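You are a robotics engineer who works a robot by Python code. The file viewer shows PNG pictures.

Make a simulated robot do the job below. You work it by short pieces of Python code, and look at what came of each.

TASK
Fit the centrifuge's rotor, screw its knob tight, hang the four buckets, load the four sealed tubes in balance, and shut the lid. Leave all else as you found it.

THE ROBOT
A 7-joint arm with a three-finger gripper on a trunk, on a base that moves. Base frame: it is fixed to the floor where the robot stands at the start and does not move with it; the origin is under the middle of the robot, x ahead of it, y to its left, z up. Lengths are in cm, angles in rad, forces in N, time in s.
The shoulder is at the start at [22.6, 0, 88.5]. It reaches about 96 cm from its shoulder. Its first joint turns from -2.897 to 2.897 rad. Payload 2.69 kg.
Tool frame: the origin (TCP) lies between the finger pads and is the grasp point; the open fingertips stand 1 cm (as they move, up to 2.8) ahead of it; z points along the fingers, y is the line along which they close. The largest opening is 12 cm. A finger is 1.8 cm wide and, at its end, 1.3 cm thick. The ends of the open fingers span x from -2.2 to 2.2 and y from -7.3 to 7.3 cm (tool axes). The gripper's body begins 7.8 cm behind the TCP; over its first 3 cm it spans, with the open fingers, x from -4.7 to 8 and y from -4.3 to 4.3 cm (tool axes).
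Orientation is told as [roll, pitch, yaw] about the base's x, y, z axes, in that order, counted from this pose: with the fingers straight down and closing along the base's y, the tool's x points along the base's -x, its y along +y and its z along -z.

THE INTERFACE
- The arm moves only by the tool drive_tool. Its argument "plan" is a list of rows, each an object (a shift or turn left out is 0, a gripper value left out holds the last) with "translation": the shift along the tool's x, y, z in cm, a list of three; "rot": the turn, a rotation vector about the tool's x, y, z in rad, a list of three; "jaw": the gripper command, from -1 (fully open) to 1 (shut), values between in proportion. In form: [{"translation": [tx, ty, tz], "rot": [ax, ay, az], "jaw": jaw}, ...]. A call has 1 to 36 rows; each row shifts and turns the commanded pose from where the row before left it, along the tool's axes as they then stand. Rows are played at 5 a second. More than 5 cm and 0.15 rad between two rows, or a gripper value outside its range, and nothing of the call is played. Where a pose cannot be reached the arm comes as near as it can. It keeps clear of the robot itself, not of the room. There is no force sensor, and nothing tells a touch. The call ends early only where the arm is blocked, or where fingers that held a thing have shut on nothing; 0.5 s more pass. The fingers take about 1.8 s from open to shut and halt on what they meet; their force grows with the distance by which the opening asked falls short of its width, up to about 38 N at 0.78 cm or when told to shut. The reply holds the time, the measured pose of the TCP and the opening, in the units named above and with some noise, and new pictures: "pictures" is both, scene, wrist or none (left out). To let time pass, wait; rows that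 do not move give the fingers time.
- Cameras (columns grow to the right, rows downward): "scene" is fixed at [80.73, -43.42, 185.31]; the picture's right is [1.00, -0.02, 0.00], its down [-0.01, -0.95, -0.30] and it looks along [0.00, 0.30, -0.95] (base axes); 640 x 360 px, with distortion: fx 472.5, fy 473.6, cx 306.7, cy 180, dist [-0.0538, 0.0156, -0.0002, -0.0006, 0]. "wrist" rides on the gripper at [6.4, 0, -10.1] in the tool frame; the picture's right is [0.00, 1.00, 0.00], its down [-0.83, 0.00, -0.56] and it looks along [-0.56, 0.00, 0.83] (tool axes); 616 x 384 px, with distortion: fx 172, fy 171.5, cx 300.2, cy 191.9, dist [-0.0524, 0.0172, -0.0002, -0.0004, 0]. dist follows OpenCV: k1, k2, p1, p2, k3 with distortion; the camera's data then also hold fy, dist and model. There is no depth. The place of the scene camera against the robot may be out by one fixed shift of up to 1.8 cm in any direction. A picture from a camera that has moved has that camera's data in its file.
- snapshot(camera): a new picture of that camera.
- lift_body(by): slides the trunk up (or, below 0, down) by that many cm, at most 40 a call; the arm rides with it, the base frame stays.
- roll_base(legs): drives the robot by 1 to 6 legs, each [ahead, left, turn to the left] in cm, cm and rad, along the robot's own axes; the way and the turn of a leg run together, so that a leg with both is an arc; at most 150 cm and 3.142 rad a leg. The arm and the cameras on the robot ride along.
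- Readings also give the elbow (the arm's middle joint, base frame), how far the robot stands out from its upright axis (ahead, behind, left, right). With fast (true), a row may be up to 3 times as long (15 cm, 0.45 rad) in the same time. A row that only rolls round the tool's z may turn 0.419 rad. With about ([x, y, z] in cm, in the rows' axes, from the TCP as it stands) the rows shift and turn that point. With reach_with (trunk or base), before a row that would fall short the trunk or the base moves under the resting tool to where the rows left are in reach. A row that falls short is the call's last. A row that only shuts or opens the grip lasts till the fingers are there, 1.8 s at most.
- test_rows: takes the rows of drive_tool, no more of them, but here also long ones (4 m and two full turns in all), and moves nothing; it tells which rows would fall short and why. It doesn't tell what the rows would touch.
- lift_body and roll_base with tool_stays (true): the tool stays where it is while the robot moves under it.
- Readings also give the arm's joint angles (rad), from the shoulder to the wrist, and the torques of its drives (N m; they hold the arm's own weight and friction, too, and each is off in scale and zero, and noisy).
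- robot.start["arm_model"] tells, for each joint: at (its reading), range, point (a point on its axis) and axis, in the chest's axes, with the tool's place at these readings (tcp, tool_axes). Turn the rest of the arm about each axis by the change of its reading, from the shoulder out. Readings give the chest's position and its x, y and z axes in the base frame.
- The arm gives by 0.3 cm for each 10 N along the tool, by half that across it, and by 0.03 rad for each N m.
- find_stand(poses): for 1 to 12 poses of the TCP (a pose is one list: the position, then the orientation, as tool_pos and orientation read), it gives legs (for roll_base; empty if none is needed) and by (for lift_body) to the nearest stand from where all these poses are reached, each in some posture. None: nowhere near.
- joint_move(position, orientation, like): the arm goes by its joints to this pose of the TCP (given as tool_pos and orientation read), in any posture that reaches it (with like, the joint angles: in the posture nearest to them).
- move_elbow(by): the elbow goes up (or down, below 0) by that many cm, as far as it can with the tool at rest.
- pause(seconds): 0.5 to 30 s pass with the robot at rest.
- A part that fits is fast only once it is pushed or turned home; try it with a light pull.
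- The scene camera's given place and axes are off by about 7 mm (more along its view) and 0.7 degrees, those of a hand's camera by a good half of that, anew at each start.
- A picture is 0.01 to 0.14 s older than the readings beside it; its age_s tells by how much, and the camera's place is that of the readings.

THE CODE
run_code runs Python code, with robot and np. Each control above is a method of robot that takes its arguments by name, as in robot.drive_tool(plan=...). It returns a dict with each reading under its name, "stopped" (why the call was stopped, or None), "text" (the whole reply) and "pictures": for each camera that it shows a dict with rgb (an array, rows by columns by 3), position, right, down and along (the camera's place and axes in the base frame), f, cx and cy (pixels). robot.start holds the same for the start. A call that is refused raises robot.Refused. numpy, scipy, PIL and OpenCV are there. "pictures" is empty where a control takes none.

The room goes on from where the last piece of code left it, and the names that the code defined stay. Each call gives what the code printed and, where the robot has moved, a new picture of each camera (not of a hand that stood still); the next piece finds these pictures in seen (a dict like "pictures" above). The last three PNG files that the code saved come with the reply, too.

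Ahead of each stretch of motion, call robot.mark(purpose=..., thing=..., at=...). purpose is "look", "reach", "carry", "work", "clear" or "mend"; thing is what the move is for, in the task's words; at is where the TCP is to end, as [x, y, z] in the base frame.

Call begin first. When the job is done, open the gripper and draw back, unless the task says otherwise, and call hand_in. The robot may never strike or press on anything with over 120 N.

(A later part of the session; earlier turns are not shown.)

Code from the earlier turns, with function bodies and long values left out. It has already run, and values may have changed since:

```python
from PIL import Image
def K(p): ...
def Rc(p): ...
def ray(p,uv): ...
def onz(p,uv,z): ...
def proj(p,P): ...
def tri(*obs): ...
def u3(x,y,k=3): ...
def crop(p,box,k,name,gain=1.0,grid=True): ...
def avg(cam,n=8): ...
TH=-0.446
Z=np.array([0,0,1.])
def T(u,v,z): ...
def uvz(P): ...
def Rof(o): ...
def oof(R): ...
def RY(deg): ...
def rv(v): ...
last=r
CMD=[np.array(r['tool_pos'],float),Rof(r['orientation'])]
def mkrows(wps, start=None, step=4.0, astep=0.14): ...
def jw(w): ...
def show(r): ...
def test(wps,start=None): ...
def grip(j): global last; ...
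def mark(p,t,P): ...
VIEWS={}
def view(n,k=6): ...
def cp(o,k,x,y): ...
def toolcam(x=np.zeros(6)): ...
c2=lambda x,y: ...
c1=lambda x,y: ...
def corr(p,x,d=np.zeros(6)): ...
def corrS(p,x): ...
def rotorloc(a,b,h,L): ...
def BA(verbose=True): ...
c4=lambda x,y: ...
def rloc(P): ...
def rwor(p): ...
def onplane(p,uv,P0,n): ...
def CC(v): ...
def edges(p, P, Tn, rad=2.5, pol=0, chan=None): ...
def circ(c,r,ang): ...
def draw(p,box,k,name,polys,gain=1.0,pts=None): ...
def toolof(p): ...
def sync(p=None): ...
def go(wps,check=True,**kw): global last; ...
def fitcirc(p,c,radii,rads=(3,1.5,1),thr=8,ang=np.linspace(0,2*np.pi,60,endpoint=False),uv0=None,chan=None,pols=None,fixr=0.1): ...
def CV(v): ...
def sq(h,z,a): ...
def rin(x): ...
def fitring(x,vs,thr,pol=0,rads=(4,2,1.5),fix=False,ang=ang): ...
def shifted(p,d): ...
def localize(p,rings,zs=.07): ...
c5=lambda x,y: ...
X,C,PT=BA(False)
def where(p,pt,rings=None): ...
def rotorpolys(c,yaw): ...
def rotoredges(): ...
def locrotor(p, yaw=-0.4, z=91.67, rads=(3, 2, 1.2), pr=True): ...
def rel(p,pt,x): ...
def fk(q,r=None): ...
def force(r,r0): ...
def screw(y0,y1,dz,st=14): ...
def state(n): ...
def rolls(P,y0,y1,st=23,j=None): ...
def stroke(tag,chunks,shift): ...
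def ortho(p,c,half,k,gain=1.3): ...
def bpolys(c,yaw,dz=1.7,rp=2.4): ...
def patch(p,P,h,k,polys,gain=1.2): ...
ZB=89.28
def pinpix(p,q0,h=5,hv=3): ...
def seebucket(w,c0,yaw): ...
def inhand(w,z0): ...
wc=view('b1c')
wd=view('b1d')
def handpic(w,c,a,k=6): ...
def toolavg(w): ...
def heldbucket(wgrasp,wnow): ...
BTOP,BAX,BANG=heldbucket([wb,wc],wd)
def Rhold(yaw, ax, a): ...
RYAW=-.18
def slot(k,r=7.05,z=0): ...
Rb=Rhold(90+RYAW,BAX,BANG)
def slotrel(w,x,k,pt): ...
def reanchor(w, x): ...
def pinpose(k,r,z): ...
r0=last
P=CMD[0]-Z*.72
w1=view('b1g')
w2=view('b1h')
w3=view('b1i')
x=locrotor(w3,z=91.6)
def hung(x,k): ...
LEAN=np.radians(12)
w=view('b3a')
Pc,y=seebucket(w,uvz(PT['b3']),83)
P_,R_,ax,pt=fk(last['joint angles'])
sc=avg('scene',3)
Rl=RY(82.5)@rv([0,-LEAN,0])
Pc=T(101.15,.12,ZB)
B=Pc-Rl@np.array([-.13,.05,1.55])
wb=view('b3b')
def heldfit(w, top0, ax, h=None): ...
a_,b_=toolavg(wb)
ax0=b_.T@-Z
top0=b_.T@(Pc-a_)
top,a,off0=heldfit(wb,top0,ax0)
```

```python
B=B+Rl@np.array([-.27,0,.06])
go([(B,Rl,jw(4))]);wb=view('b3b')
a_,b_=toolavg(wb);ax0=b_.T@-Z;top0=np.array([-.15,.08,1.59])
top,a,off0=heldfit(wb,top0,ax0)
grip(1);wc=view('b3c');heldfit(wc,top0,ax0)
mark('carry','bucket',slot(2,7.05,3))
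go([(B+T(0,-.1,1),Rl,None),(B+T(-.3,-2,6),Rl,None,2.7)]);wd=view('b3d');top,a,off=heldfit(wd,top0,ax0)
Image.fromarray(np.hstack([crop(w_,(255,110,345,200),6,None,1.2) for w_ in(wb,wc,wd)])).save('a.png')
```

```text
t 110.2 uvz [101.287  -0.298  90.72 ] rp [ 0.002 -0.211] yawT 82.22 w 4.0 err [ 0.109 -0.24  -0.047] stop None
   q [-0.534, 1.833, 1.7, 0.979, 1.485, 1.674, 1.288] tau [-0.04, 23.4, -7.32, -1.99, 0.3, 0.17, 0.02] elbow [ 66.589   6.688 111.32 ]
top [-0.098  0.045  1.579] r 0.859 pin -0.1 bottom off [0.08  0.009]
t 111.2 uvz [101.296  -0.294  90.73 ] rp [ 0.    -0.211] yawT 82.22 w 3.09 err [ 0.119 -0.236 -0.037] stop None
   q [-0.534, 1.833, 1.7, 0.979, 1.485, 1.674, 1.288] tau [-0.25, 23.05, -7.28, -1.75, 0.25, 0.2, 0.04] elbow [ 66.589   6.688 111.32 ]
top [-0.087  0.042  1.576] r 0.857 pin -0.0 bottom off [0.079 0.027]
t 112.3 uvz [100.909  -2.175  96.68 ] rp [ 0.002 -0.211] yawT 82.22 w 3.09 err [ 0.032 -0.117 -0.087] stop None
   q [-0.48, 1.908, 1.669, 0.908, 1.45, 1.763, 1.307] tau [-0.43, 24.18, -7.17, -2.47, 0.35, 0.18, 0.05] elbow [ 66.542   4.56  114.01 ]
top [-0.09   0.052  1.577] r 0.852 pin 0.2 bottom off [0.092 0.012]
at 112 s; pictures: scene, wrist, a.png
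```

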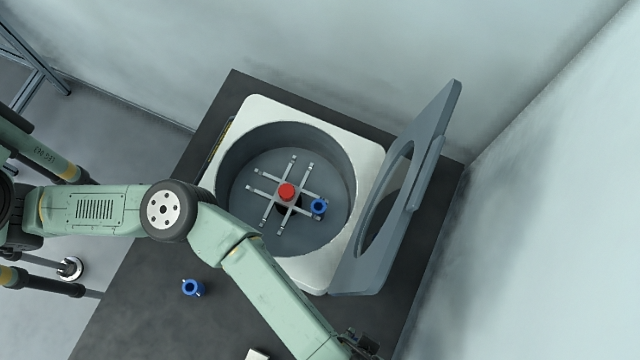

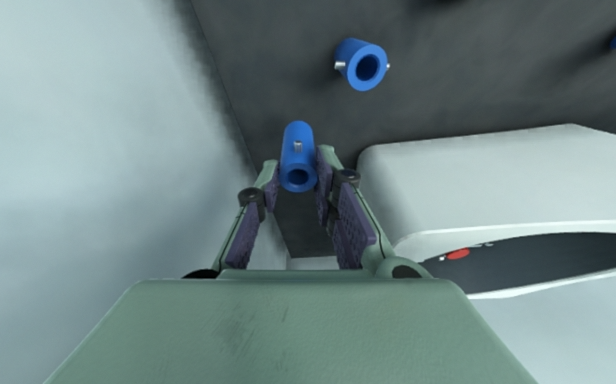

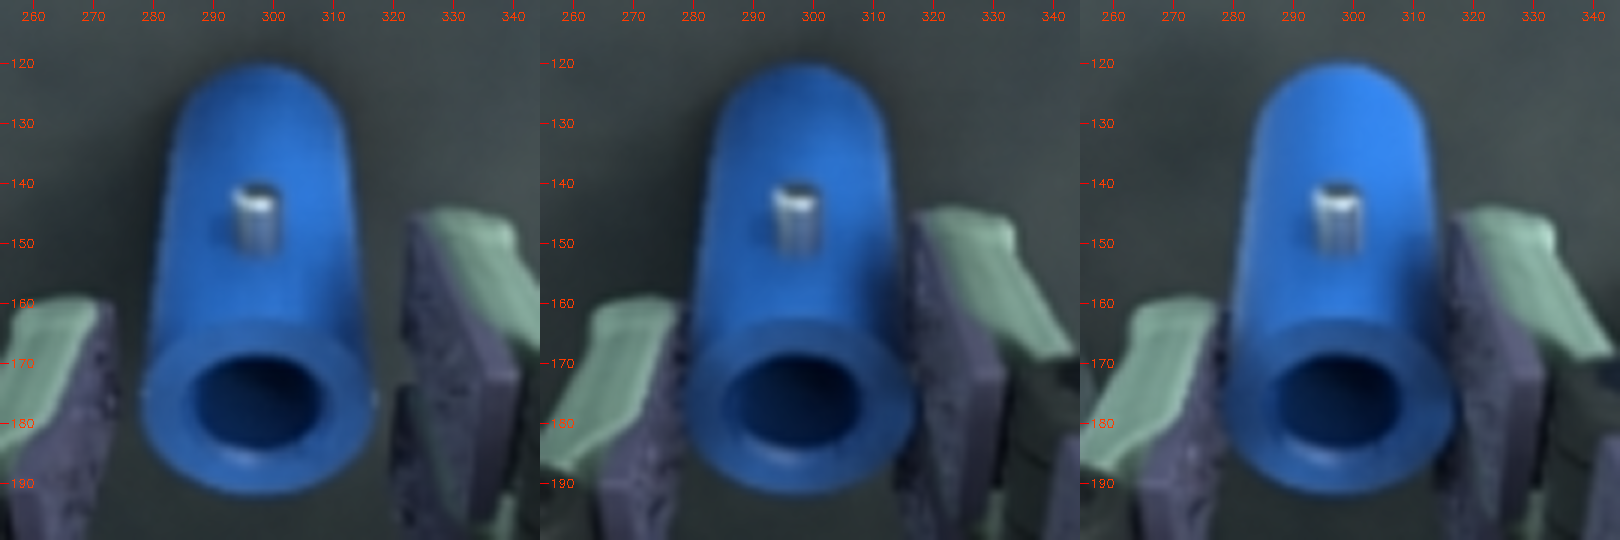

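```python
BTOP,BAX,BANG=top,ax0,a
sync(wd);Rb=Rhold(90+RYAW,BAX,BANG)
Ph=pinpose(2,8.8,7.1)
mark('carry','bucket',pinpose(2,7.1,0))
go([(T(97,-5,103),Rl,None),(T(82,-4,108.5),Rhold(86,BAX,BANG),None),(T(73,11,108.3),Rb,None),(Ph+T(1,-1.5,3.6),Rb,None,3),(Ph,Rb,None,2)])
w=view('b3e');x=locrotor(w,z=91.6);heldfit(w,BTOP,BAX)
print('bottom (radial,tang,z)',slotrel(w,x,2,BTOP+7.6*BAX),'pin',slotrel(w,x,2,BTOP+1.4*BAX))
draw(CC(w),(180,60,340,200),7,'a.png',rotorpolys(x[:3],x[3]),1.2);
```

```text
t 116.5 uvz [ 67.866  19.27  101.52 ] rp [-0.007 -0.211] yawT 90.13 w 3.09 err [-0.209  0.081 -0.103] stop None
   q [-1.665, 1.899, 1.169, 1.977, 1.304, 1.862, 1.187] tau [0.23, 14.58, -8.85, -3.21, 0.24, 0.31, -0.01] elbow [ 34.867  25.904 115.33 ]
rotor seen at [76.842 19.797 91.514  0.031] n 269 med res 0.20
top [-0.09   0.051  1.577] r 0.853 pin 0.4 bottom off [0.063 0.004]
bottom (radial,tang,z) [8.924 0.183 0.855] pin [8.969 0.18  7.055]
at 116 s; pictures: scene, wrist, a.png
```

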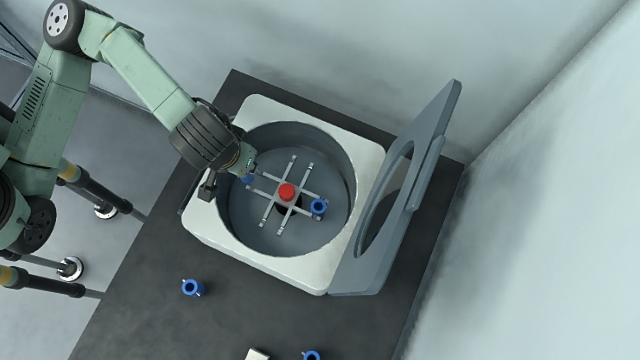

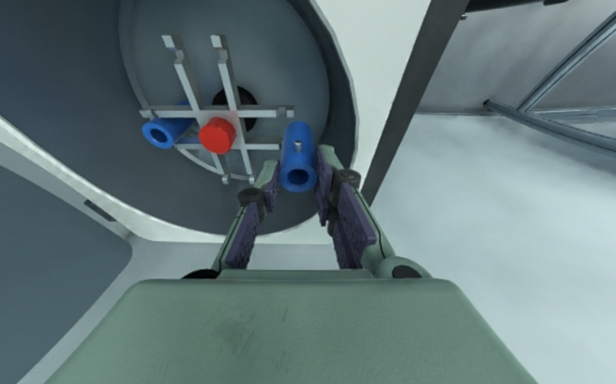

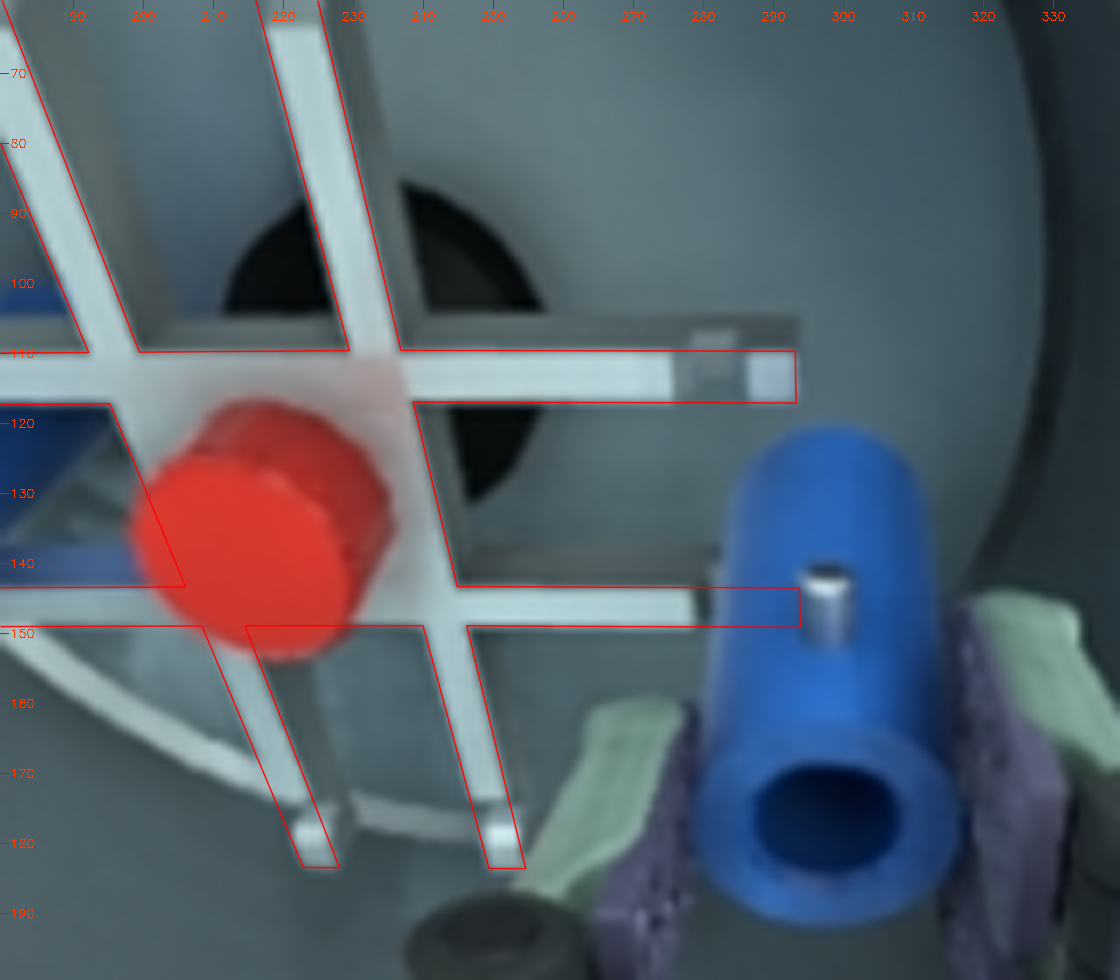

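```python
RYAW=0.0;Rb=Rhold(90+RYAW,BAX,BANG)
reanchor(w,x);r0=last
go([(pinpose(2,8.95,6.6),Rb,None),(pinpose(2,8.9,5.2),Rb,None,.8),(pinpose(2,7.15,3),Rb,None,.8),(pinpose(2,7.12,.8),Rb,None,.8)]);force(last,r0)
w=view('b3f');x=locrotor(w,z=91.6)
print('pin',slotrel(w,x,2,BTOP+1.4*BAX));heldfit(w,BTOP,BAX)
crop(w,(230,105,350,205),9,'a.png',1.2);
```

```text
t 118.8 uvz [69.774 19.406 95.13 ] rp [ 0.006 -0.215] yawT 90.01 w 3.09 err [ 0.018  0.245 -0.193] stop None
   q [-1.62, 1.834, 1.304, 2.012, 1.412, 1.785, 1.152] tau [-0.36, 14.36, -9.32, -2.88, 0.39, 0.17, 0.01] elbow [ 36.376  26.759 112.57 ]
   force on hand uvz [-0.6 -0.2 -0.2] tau7 0.02
rotor seen at [76.962 19.829 91.403 -0.29 ] n 195 med res 0.20
pin [7.14  0.121 0.754]
top [-0.09   0.051  1.577] r 0.854 pin -0.3 bottom off [ 0.062 -0.021]
at 119 s; pictures: scene, wrist, a.png
```

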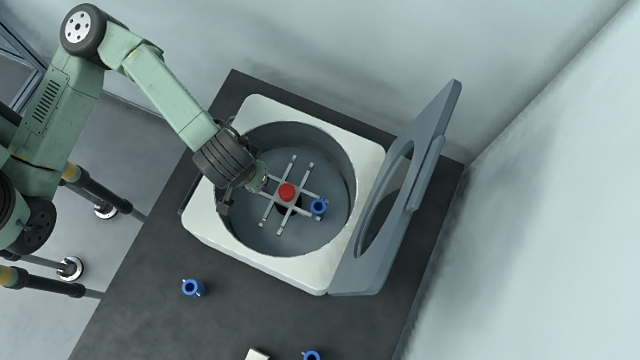

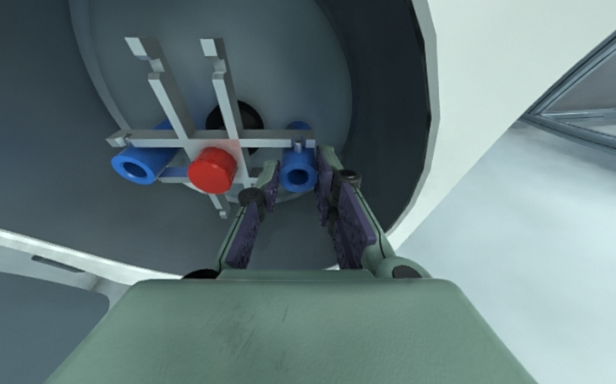

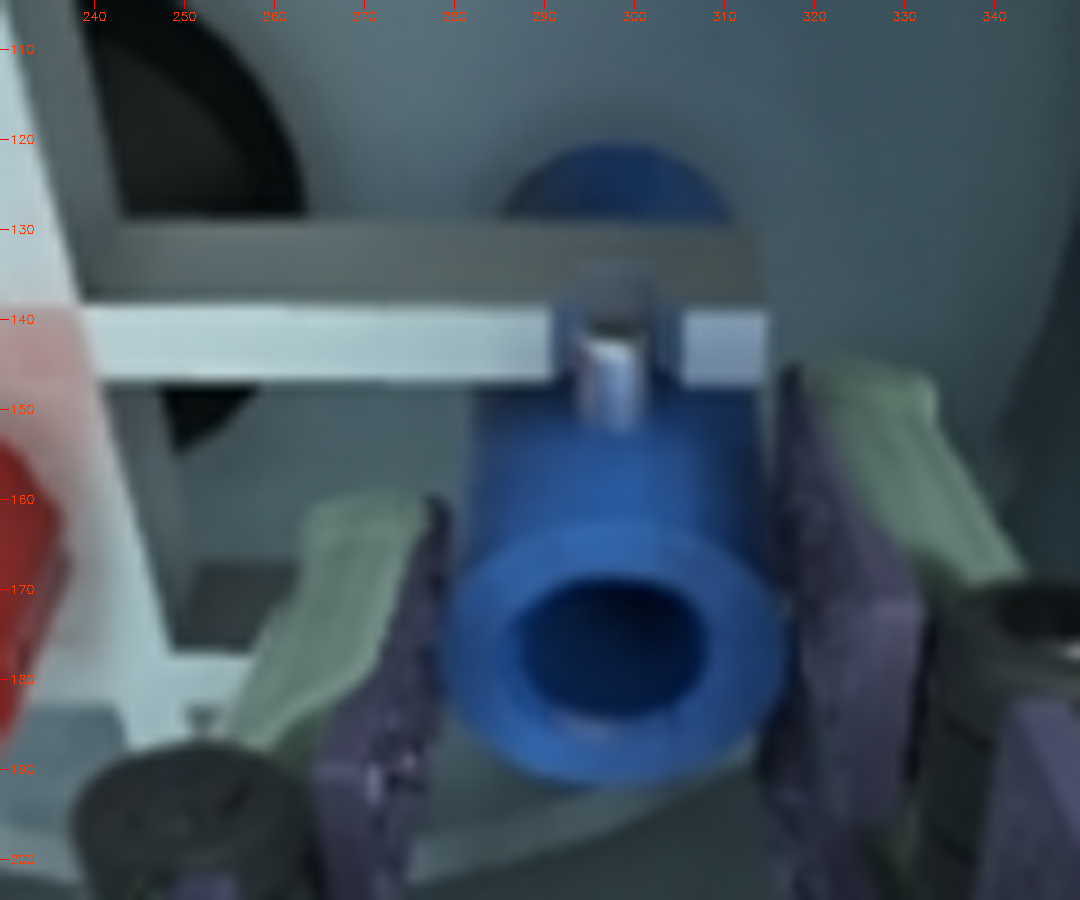

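```python
P=CMD[0]+T(-.03,.04,-1.0)
go([(P,Rb,None,.35)]);force(last,r0);w1=view('b3g')
mark('clear','bucket',P+Z*6)
grip(jw(4.4));w2=view('b3h')
go([(P+Z*6.5,Rb,None,2.2)]);w3=view('b3i');x=locrotor(w3,z=91.6)
Image.fromarray(np.hstack([crop(w1,(255,110,345,200),6,None,1.3),crop(w2,(255,110,345,200),6,None,1.3),draw(CC(w3),(255,90,345,180),6,None,bpolys(hung(x,2),90,1.4),1.3)])).save('a.png')
for v in('b3a','b3d'):
    xx,q,e=fitcirc(CC(v),[94.54,-7.46,ZB],np.array([.9,1.58]),rads=(3,2,1));print(xx)
c=CC('b3a');a1,a2=uvz(onz(c,(336.5,96.3),ZB-1.4)),uvz(onz(c,(388.5,97.5),ZB-1.4));print(a1,a2,np.degrees(np.arctan2(*(a1-a2)[1::-1])))
```

```text
t 119.6 uvz [69.792 19.415 94.29 ] rp [ 0.006 -0.217] yawT 90.01 w 3.09 err [ 0.066  0.214 -0.033] stop None
   q [-1.621, 1.824, 1.321, 2.025, 1.429, 1.773, 1.147] tau [-0.41, 13.79, -8.39, -2.08, 0.3, 0.1, -0.01] elbow [ 36.354  27.059 112.37 ]
   force on hand uvz [-0.5 -0.1  2.5] tau7 0.00
t 120.2 uvz [69.795 19.294 94.29 ] rp [ 0.004 -0.217] yawT 90.01 w 4.35 err [ 0.068  0.093 -0.033] stop None
   q [-1.621, 1.822, 1.323, 2.026, 1.431, 1.772, 1.145] tau [-0.41, 14.11, -9.15, -2.51, 0.27, 0.21, 0.01] elbow [ 36.351  27.112 112.17 ]
t 121.2 uvz [ 69.64   19.386 100.78 ] rp [ 0.004 -0.215] yawT 90.01 w 4.35 err [-0.087  0.185 -0.043] stop None
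   q [-1.613, 1.902, 1.213, 1.937, 1.328, 1.852, 1.189] tau [0.3, 14.23, -8.34, -2.99, 0.25, 0.26, 0.06] elbow [ 36.76   25.745 115.46 ]
rotor seen at [76.892 19.831 91.481 -0.148] n 245 med res 0.20
[94.484 -7.349  0.925  1.619]
[94.624 -7.423  0.952  1.599]
[96.742 -7.585 87.88 ] [92.153 -7.045 87.88 ] -6.709409995088206
at 121 s; pictures: scene, wrist, a.png
```

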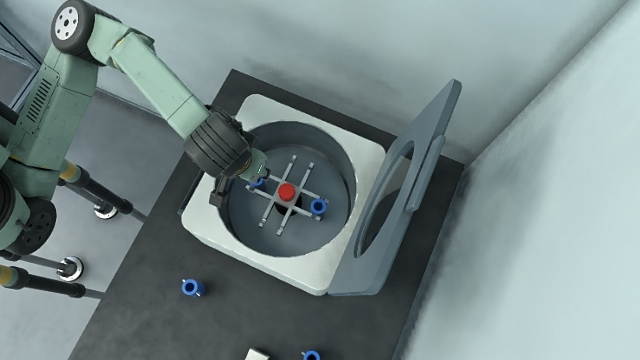

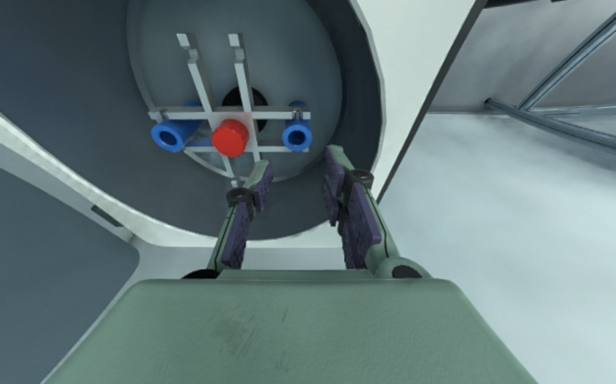

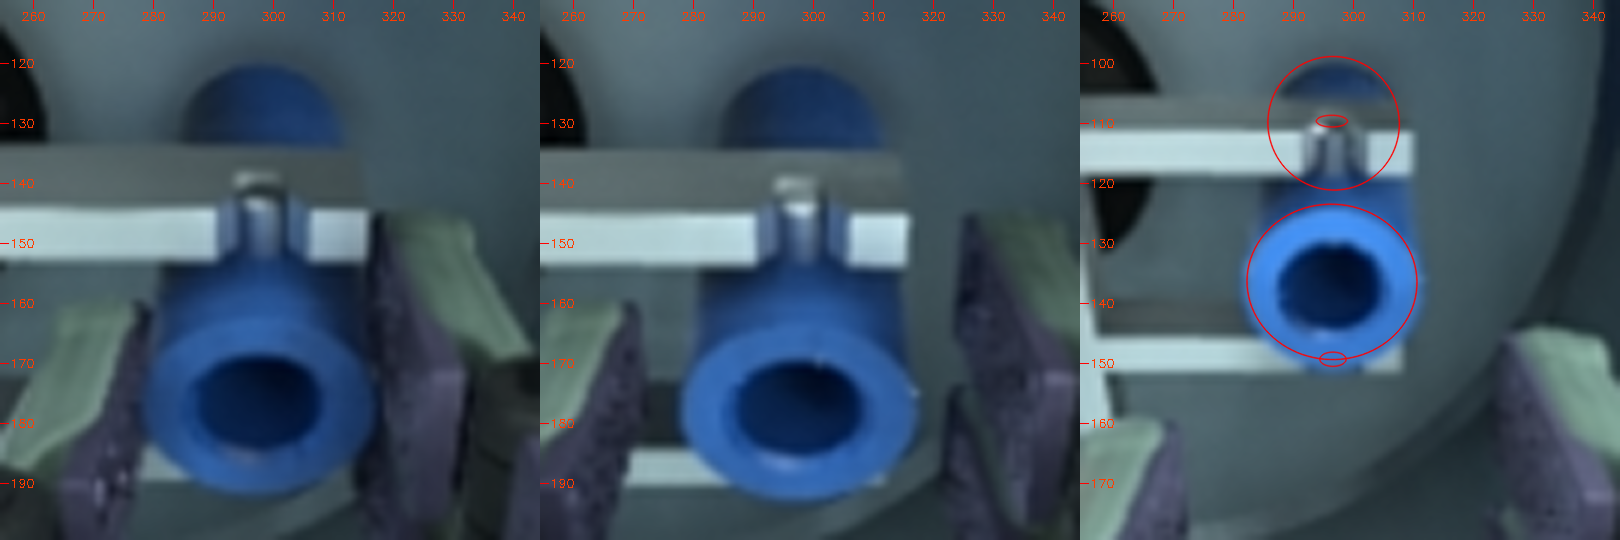

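```python
sync(w3)
B=T(66.97,-5.24,ZB+1.88)
mark('reach','bucket',B)
test([(T(69.3,15,102.3),RY(100)@rv([0,-LEAN*.8,0]),None),(T(67.3,-1,102),RY(138)@rv([0,-LEAN*.3,0]),None),(B+T(0,.3,7),RY(156),None),(B+Z*2.6,RY(162),None),(B,RY(162),None),(B+Z*17.5,RY(165),None),(T(76.8,28.4,104),RY(180),None),(T(76.8,26.6,94.5),RY(180),None)])
go([(T(69.3,15,102.3),RY(100)@rv([0,-LEAN*.8,0]),jw(5.2)),(T(67.3,-1,102),RY(138)@rv([0,-LEAN*.3,0]),None),(B+T(0,.3,7),RY(156),None),(B+Z*2.6,RY(162),None,2.3)])
w=view('b2a');Pc,y=seebucket(w,uvz(PT['b2']),162)
draw(CC(w),(240,115,360,215),8,'a.png',bpolys(uvz(Pc),y,1.4),1.3);
```

```text
every row is in reach
t 124.1 uvz [67.219 -5.225 93.67 ] rp [ 0.004 -0.001] yawT 162.03 w 5.16 err [ 0.249  0.015 -0.09 ] stop None
   q [-1.325, 1.899, 1.234, 2.299, 1.101, 1.588, -0.723] tau [-0.61, 11.51, -7.71, -3.36, -0.09, 0.07, 0.08] elbow [ 45.869  24.059 114.95 ]
bucket [67.099 -5.282  0.831  1.584] 0.12046665741018137 pin px [296.609 139.   ] yaw 163.1
at 124 s; pictures: scene, wrist, a.png
```

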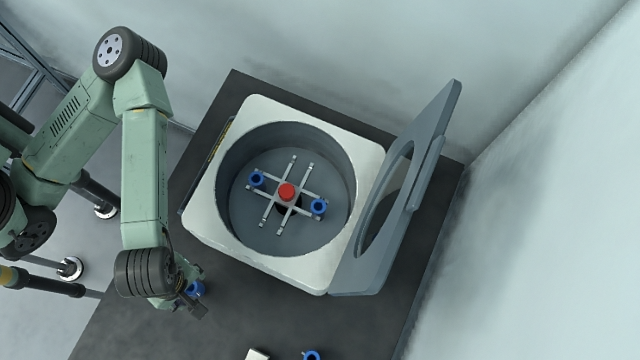

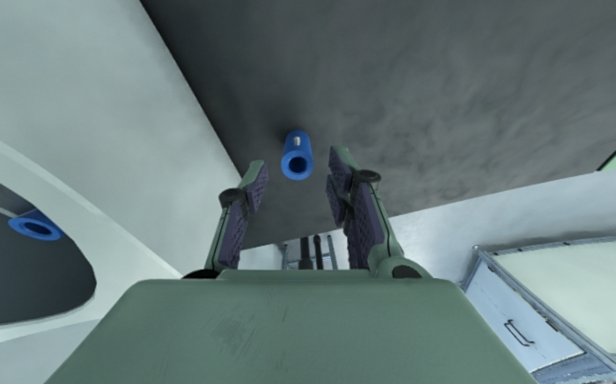

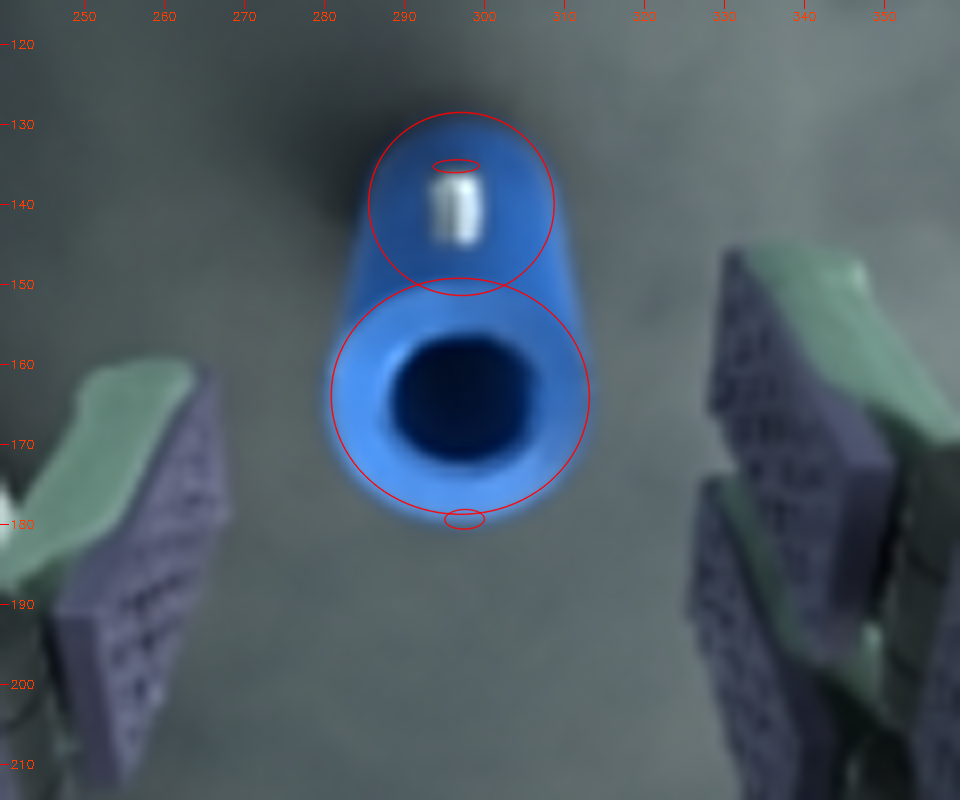

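```python
def pickbucket(w,Pc,y,tag,k,depth=1.85):
    global BTOP,BAX,BANG
    CMD[0]=toolof(w)[0];CMD[1]=toolavg(w)[1];R=RY(y)
    B=Pc-R@np.array([.05,.05,depth])
    mark('reach','bucket',B)
    go([(B+Z*1.3,R,jw(4.4)),(B,R,None)]);wb=view(tag+'b')
    a_,b_=toolavg(wb);top,a,off0=heldfit(wb,np.array([0,.05,a_[2]-ZB]),b_.T@-Z)
    if max(abs(top[0]),abs(top[1]-.05))>.14:
        B=B+R@np.array([top[0],top[1]-.05,0]);go([(B,R,jw(3.9))]);wb=view(tag+'b');top,a,off0=heldfit(wb,np.array([0,.05,a_[2]-ZB]),b_.T@-Z)
    grip(1);wc=view(tag+'c');a2,b2=toolavg(wc);ax=(b_.T+b2.T)@-Z/2;top0=np.array([0,.05,(a_[2]+a2[2])/2-ZB])
    mark('carry','bucket',slot(k,7.05,3.2))
    go([(B+Z*1,R,None),(B+Z*7,R,None,3)]);wd=view(tag+'d');top,a,off=heldfit(wd,top0,ax)
    ax=ax+(off-off0)/7.3;BTOP,BAX,BANG=top,ax/np.linalg.norm(ax),a;print(BTOP,BAX,BANG)
    Image.fromarray(np.hstack([crop(w_,(255,120,345,210),6,None,1.2) for w_ in(wb,wc,wd)])).save('b.png')
    sync(wd);assert 2.8<last['gripper_width']<3.3 and np.abs(off-off0).max()<.3
    return B
B=pickbucket(w,Pc,y,'b2',1)
Rb=Rhold(180+RYAW,BAX,BANG);Ph=pinpose(1,8.8,7.1)
go([(B+T(.6,2,14),RY(165),None),(T(69,1.5,108.9),RY(168),None),(T(75,22,108.3),RY(177),None),(Ph+T(-.4,-1.3,3.3),Rb,None,3),(Ph,Rb,None,2)])
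w=view('b2e');x=locrotor(w,z=91.6);heldfit(w,BTOP,BAX)
print('bottom (radial,tang,z)',slotrel(w,x,1,BTOP+7.6*BAX),'pin',slotrel(w,x,1,BTOP+1.4*BAX))
draw(CC(w),(260,50,450,220),7,'a.png',rotorpolys(x[:3],x[3])+bpolys(hung(x,0),90,1.4)+bpolys(hung(x,2),90,1.4),1.2);
```

```text
t 125.0 uvz [66.829 -5.057 91.17 ] rp [-0.001  0.002] yawT 163.18 w 4.34 err [-0.237  0.162  0.04 ] stop None
   q [-1.333, 1.88, 1.295, 2.344, 1.162, 1.543, -0.757] tau [-0.33, 11.69, -7.64, -3.12, -0.05, 0.07, 0.02] elbow [ 45.77   24.799 114.29 ]
top [0.068 0.064 1.821] r 0.848 pin -0.9 bottom off [ 0.055 -0.003]
t 125.9 uvz [66.833 -5.044 91.17 ] rp [-0.001  0.002] yawT 163.18 w 2.97 err [-0.232  0.176  0.04 ] stop None
   q [-1.333, 1.88, 1.295, 2.344, 1.162, 1.543, -0.757] tau [-0.13, 11.48, -7.65, -3.07, -0.08, -0.01, 0.02] elbow [ 45.77   24.799 114.29 ]
t 127.0 uvz [66.717 -5.055 98.23 ] rp [-0.001  0.002] yawT 163.18 w 2.97 err [-0.349  0.164  0.1  ] stop None
   q [-1.346, 1.948, 1.129, 2.244, 1.005, 1.651, -0.716] tau [0.27, 10.97, -7.58, -4.51, 0.02, 0.1, 0.04] elbow [ 45.251  23.52  117.12 ]
top [0.078 0.074 1.82 ] r 0.850 pin -1.9 bottom off [-0.017  0.008]
[0.078 0.074 1.82 ] [-0.011  0.001  1.   ] -1.9274420558181902
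t 130.5 uvz [ 76.837  28.303 102.01 ] rp [0.001 0.012] yawT 178.13 w 2.97 err [ 0.113 -0.152  0.09 ] stop None
   q [-1.45, 1.88, 1.318, 1.388, 1.302, 1.852, 0.014] tau [-0.35, 19.5, -9.66, -1.39, -0.03, 0.02, -0.05] elbow [ 42.492  25.371 114.07 ]
rotor seen at [76.762 19.533 91.434 -0.151] n 244 med res 0.11
top [0.088 0.067 1.821] r 0.854 pin 0.3 bottom off [0.054 0.024]
bottom (radial,tang,z) [ 8.826 -0.226  0.988] pin [ 8.835 -0.213  7.188]
at 130 s; pictures: scene, wrist, b.png, a.png
```

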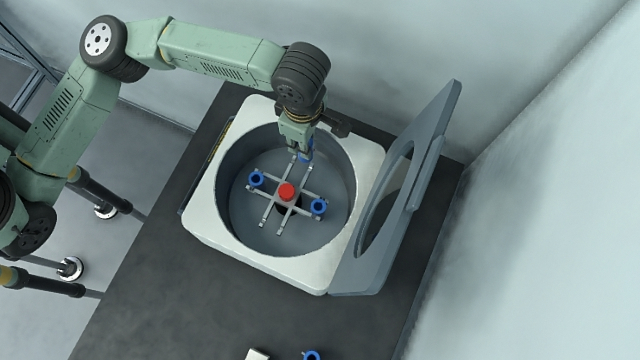

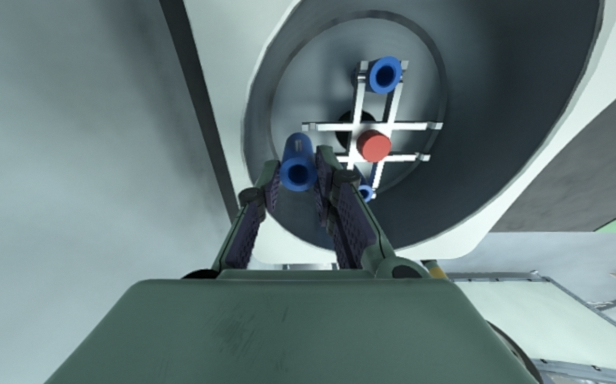

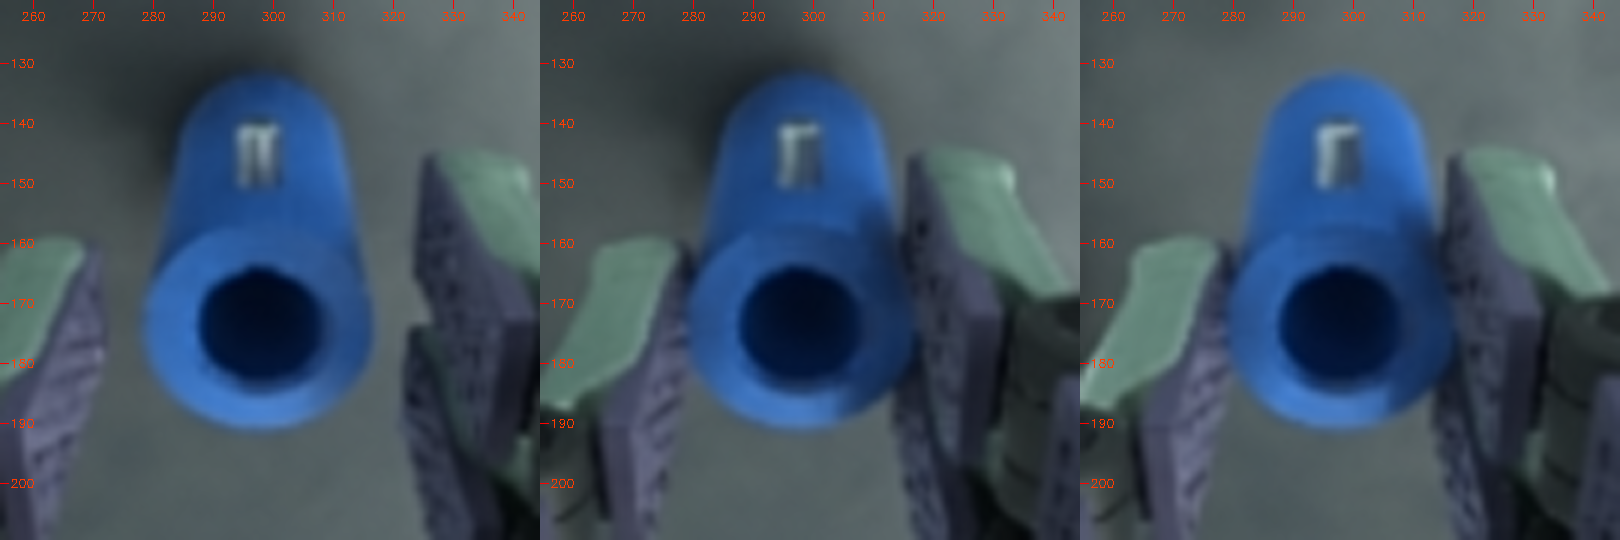

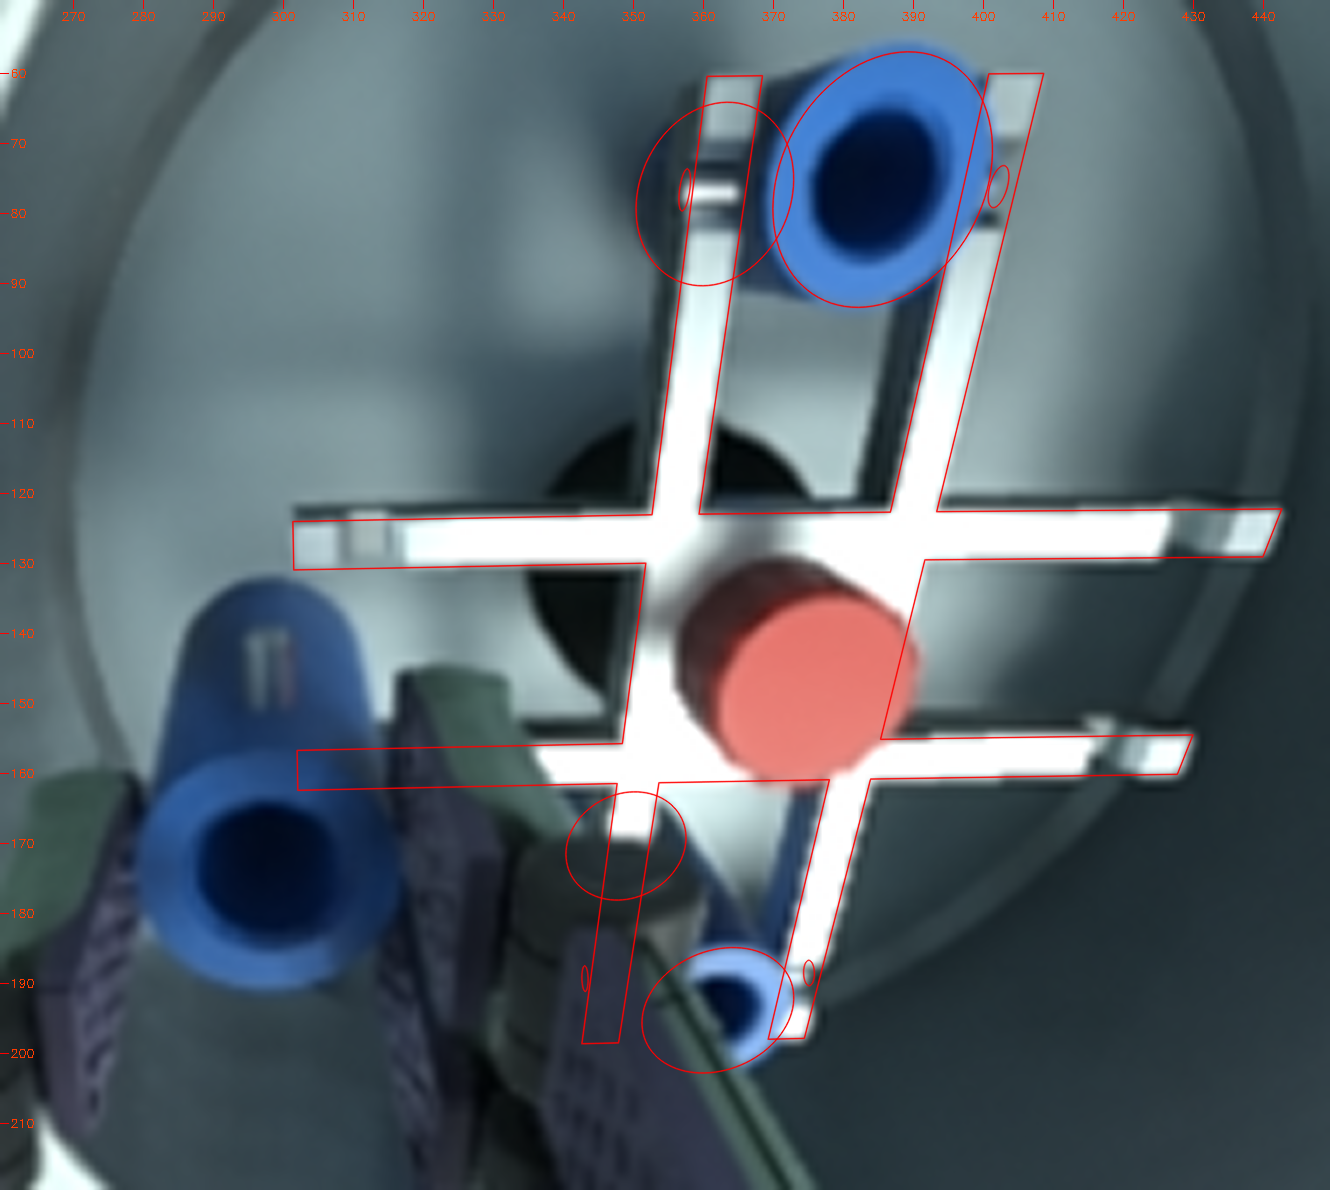

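```python
BANG=-.3;BAX=np.array([-.008,.002,1]);Rb=Rhold(180+RYAW,BAX,BANG)
def slidein(w,x,k,tag):
    global r0
    reanchor(w,x);r0=last
    go([(pinpose(k,8.9,6.6),Rb,None),(pinpose(k,8.9,5.2),Rb,None,.8),(pinpose(k,7.1,3),Rb,None,.8),(pinpose(k,7.07,.8),Rb,None,.8)]);force(last,r0)
    w=view(tag+'f');x=locrotor(w,z=91.6);pr=slotrel(w,x,k,BTOP+1.4*BAX)
    print('pin',pr);heldfit(w,BTOP,BAX)
    crop(w,(240,110,360,210),9,'a.png',1.1);return w,x,pr
w,x,pr=slidein(w,x,1,'b2')
```

```text
t 132.9 uvz [76.445 26.619 95.57 ] rp [-0.008  0.009] yawT 179.68 w 2.97 err [-0.283 -0.101 -0.05 ] stop None
   q [-1.491, 1.803, 1.374, 1.55, 1.347, 1.759, -0.096] tau [-0.14, 18.64, -10.24, -1.54, -0.03, 0.1, 0.0] elbow [ 41.059  26.77  111.39 ]
   force on hand uvz [0.1 0.1 0. ] tau7 0.05
rotor seen at [76.741 19.508 91.588  0.297] n 204 med res 0.11
pin [ 7.132 -0.013  0.75 ]
top [-0.048  0.084  1.82 ] r 0.968 pin 0.4 bottom off [0. 0.]
at 133 s; pictures: scene, wrist, a.png
```

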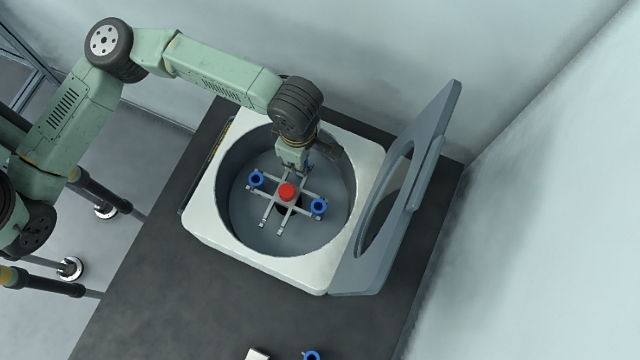

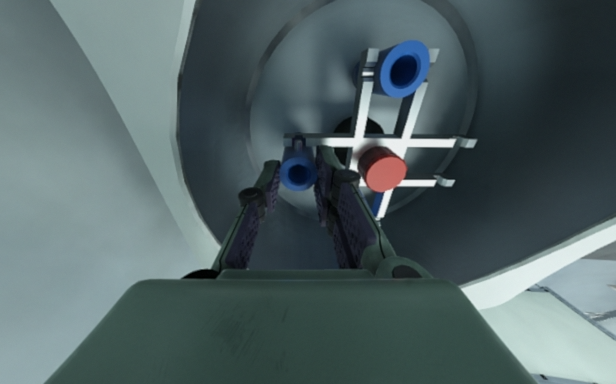

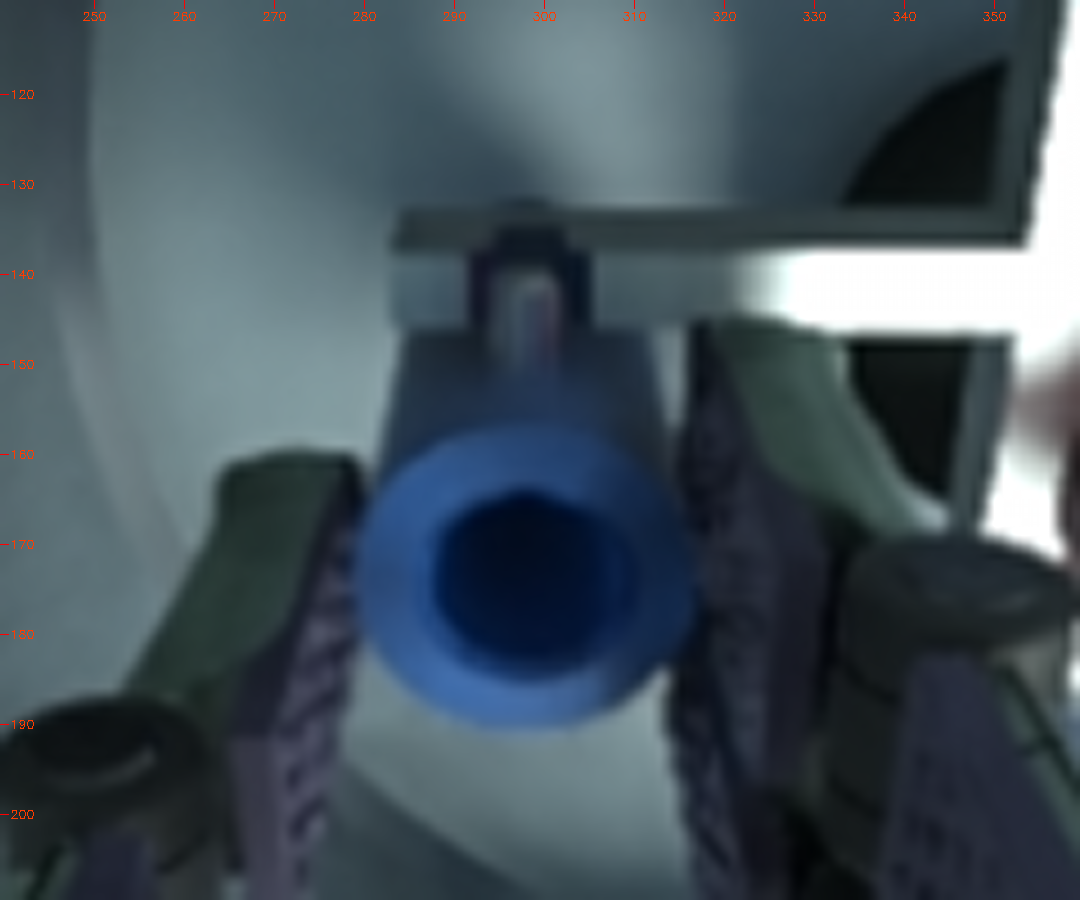

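```python
def setin(k,pr,zend,tag,rr=7.07):
    d=slot(k,1)-slot(k,0);P=CMD[0]+d*(rr-pr[0])+Z*(zend-pr[2])
    go([(P,Rb,None,.4)]);force(last,r0);w1=view(tag+'g')
    mark('clear','bucket',P+Z*6)
    grip(jw(4.4));w2=view(tag+'h')
    go([(P+Z*6,Rb,None,2)]);w3=view(tag+'i');x=locrotor(w3,z=91.6)
    Image.fromarray(np.hstack([crop(w1,(255,110,345,200),6,None,1.3),crop(w2,(255,110,345,200),6,None,1.3),draw(CC(w3),(255,100,345,190),6,None,bpolys(hung(x,k),90*k+90,1.4),1.3)])).save('b.png')
    sync(w3);return w3
w3=setin(1,pr,-.03,'b2')
B=T(94.54,-7.42,ZB+1.75)
mark('reach','bucket',B)
go([(T(77,22,102.3),RY(179),jw(5.2)),(T(79.5,-3,102.3),RY(176),None),(T(91,-7,99),RY(174),None),(B+Z*2.6,RY(173.5),None,2.3)])
w=view('b4a');Pc,y=seebucket(w,uvz(PT['b4']),173.5)
draw(CC(w),(240,115,360,215),8,'a.png',bpolys(uvz(Pc),y,1.4),1.3);
```

```text
t 133.7 uvz [76.394 26.517 95.   ] rp [-0.008  0.009] yawT 179.68 w 2.97 err [-0.334 -0.141  0.16 ] stop None
   q [-1.494, 1.792, 1.382, 1.56, 1.356, 1.749, -0.101] tau [-0.01, 16.77, -9.04, -0.64, -0.19, -0.12, -0.07] elbow [ 40.76  26.56 110.86]
   force on hand uvz [-0.6  0.9  4.3] tau7 -0.02
t 134.5 uvz [76.389 26.459 94.98 ] rp [-0.006  0.007] yawT 179.56 w 4.38 err [-0.339 -0.199  0.14 ] stop None
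   q [-1.492, 1.792, 1.382, 1.56, 1.354, 1.751, -0.101] tau [0.87, 17.44, -8.99, -1.12, -0.22, -0.14, -0.01] elbow [ 40.827  27.069 111.02 ]
t 135.5 uvz [ 76.554  26.416 100.86 ] rp [-0.006  0.009] yawT 179.68 w 4.44 err [-0.175 -0.242  0.02 ] stop None
   q [-1.466, 1.873, 1.323, 1.473, 1.292, 1.827, -0.075] tau [-0.05, 17.83, -9.06, -1.65, 0.0, 0.02, 0.02] elbow [ 41.669  25.864 113.96 ]
rotor seen at [76.798 19.583 91.597  0.482] n 218 med res 0.10
t 139.2 uvz [94.41  -7.499 93.63 ] rp [-0.004 -0.004] yawT 173.89 w 5.22 err [-0.13  -0.079  0.   ] stop None
   q [-0.681, 1.88, 1.574, 1.304, 1.274, 1.651, -0.529] tau [-0.25, 19.56, -9.38, -1.69, 0.05, -0.11, -0.03] elbow [ 63.837  11.214 113.53 ]
bucket [94.668 -7.28   0.945  1.558] 0.15339042735244657 pin px [298.492 136.   ] yaw 171.7
at 139 s; pictures: scene, wrist, b.png, a.png
```

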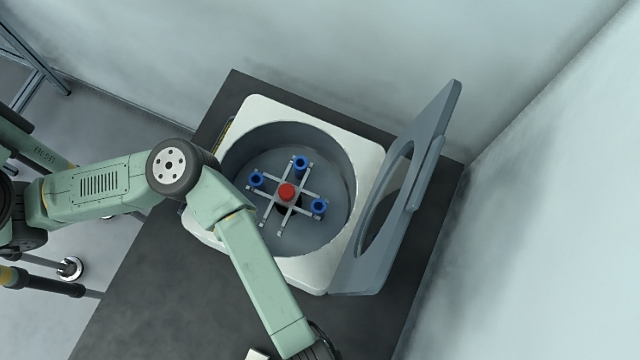

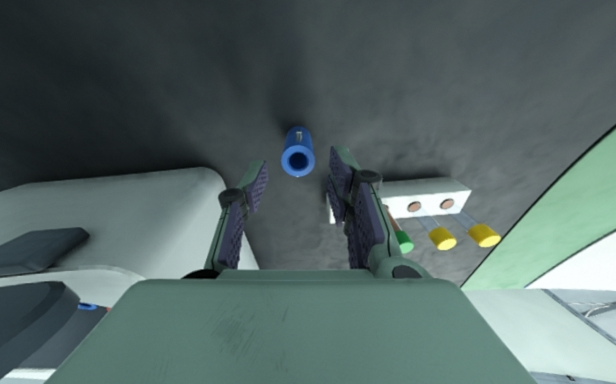

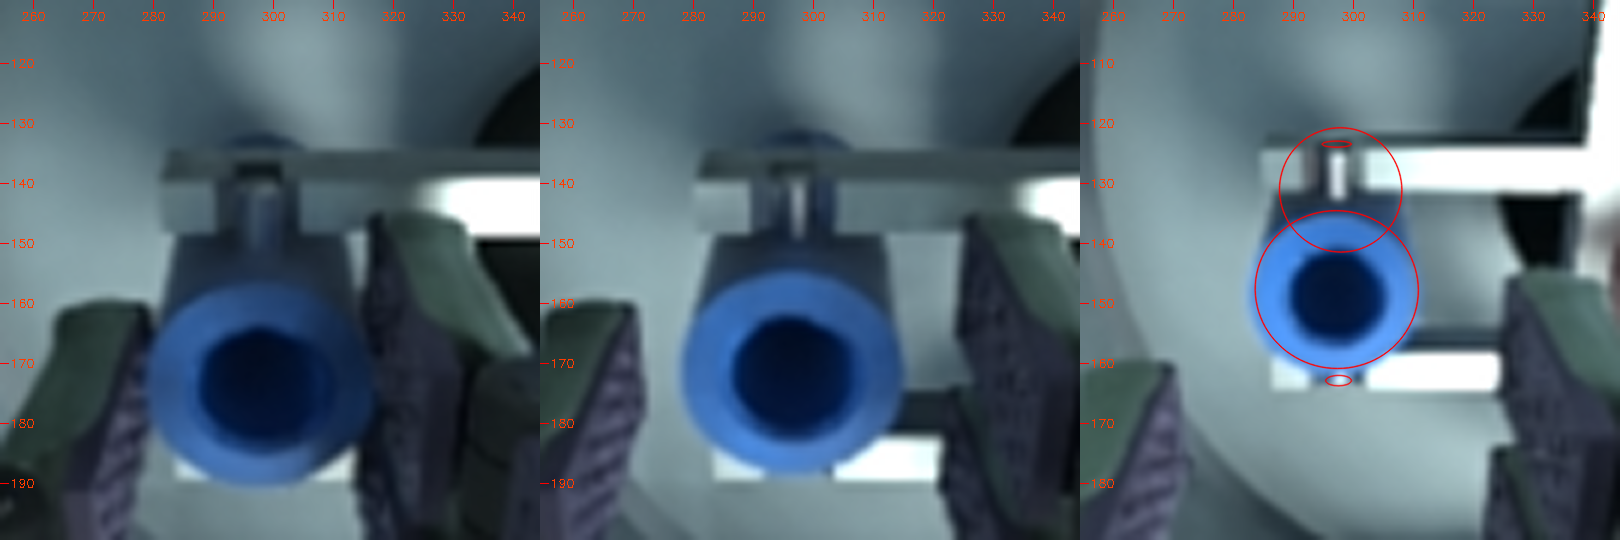

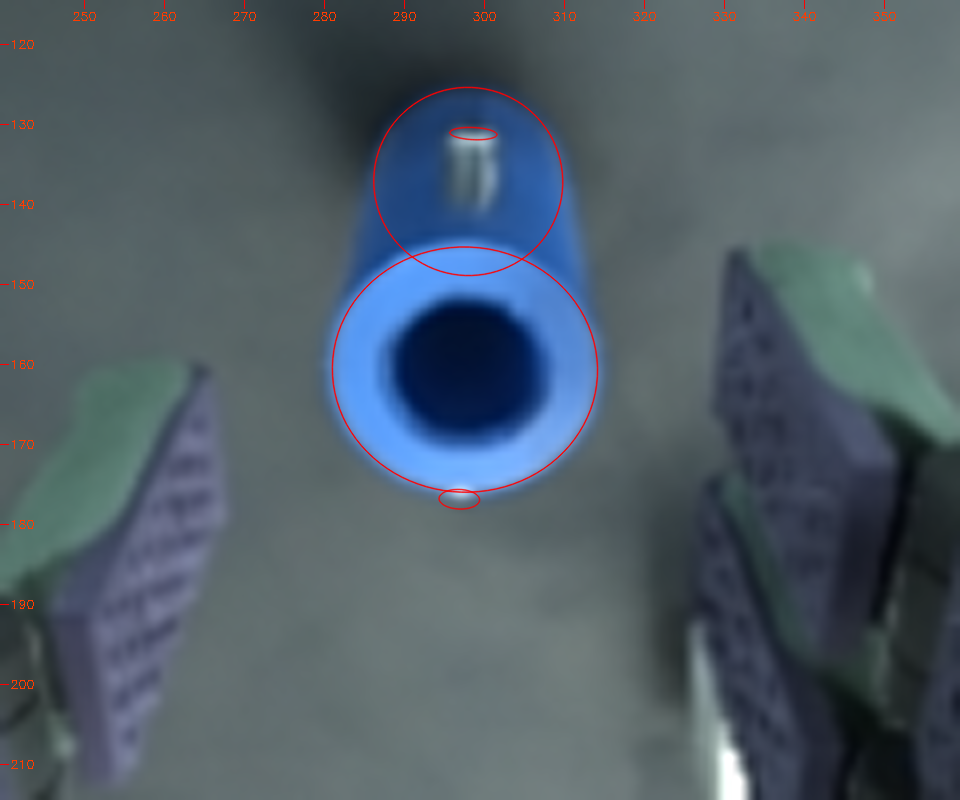

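```python
B=pickbucket(w,Pc,172,'b4',3,1.7)
RYAW=.2;Rb=Rhold(180+RYAW,BAX,BANG);Ph=pinpose(3,8.8,7.1)
go([(T(90,-6.5,104),RY(173),None),(T(79.5,-2.5,108.8),RY(177),None),(T(77,8.7,108.3),RY(179),None),(Ph+T(0,-.3,3.3),Rb,None,3),(Ph,Rb,None,2)])
w=view('b4e');x=locrotor(w,z=91.6);heldfit(w,BTOP,BAX)
print('bottom (radial,tang,z)',slotrel(w,x,3,BTOP+7.6*BAX),'pin',slotrel(w,x,3,BTOP+1.4*BAX))
draw(CC(w),(150,50,340,220),7,'a.png',rotorpolys(x[:3],x[3])+bpolys(hung(x,0),90,1.4)+bpolys(hung(x,1),0,1.4),1.2);
```

```text
t 140.1 uvz [94.569 -7.367 91.05 ] rp [0.004 0.004] yawT 171.89 w 4.43 err [-0.057 -0.144  0.07 ] stop None
   q [-0.691, 1.843, 1.592, 1.332, 1.299, 1.609, -0.501] tau [-0.41, 20.61, -9.54, -1.72, -0.06, -0.05, -0.05] elbow [ 63.949  11.699 112.02 ]
top [-0.104  0.133  1.679] r 0.967 pin -0.1 bottom off [ 0.185 -0.039]
t 141.1 uvz [94.569 -7.367 91.06 ] rp [0.002 0.004] yawT 171.89 w 3.01 err [-0.057 -0.144  0.08 ] stop None
   q [-0.691, 1.843, 1.592, 1.332, 1.3, 1.609, -0.501] tau [-0.06, 20.34, -9.23, -1.49, -0.05, 0.01, 0.03] elbow [ 63.949  11.699 112.02 ]
t 142.2 uvz [94.418 -7.539 98.   ] rp [0.003 0.003] yawT 171.77 w 3.01 err [-0.208 -0.316  0.02 ] stop None
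   q [-0.665, 1.93, 1.534, 1.241, 1.237, 1.712, -0.466] tau [0.35, 20.28, -8.79, -2.18, 0.05, -0.02, -0.03] elbow [ 63.328   9.984 115.31 ]
top [0.027 0.075 1.684] r 0.849 pin -0.2 bottom off [0.045 0.032]
[0.027 0.075 1.684] [-0.023  0.006  1.   ] -0.15417180328709537
t 145.3 uvz [ 76.943  10.951 101.91 ] rp [-0.01   0.022] yawT 179.79 w 3.01 err [0.157 0.105 0.127] stop None
   q [-1.381, 1.92, 1.244, 1.768, 1.173, 1.787, -0.487] tau [-0.32, 15.99, -9.48, -2.89, -0.09, 0.05, 0.01] elbow [ 44.383  24.546 115.95 ]
rotor seen at [76.871 19.695 91.369  0.258] n 237 med res 0.10
top [0.035 0.08  1.684] r 0.850 pin -3.1 bottom off [-0.01   0.031]
bottom (radial,tang,z) [8.713 0.296 1.12 ] pin [8.732 0.303 7.32 ]
at 145 s; pictures: scene, wrist, b.png, a.png
```

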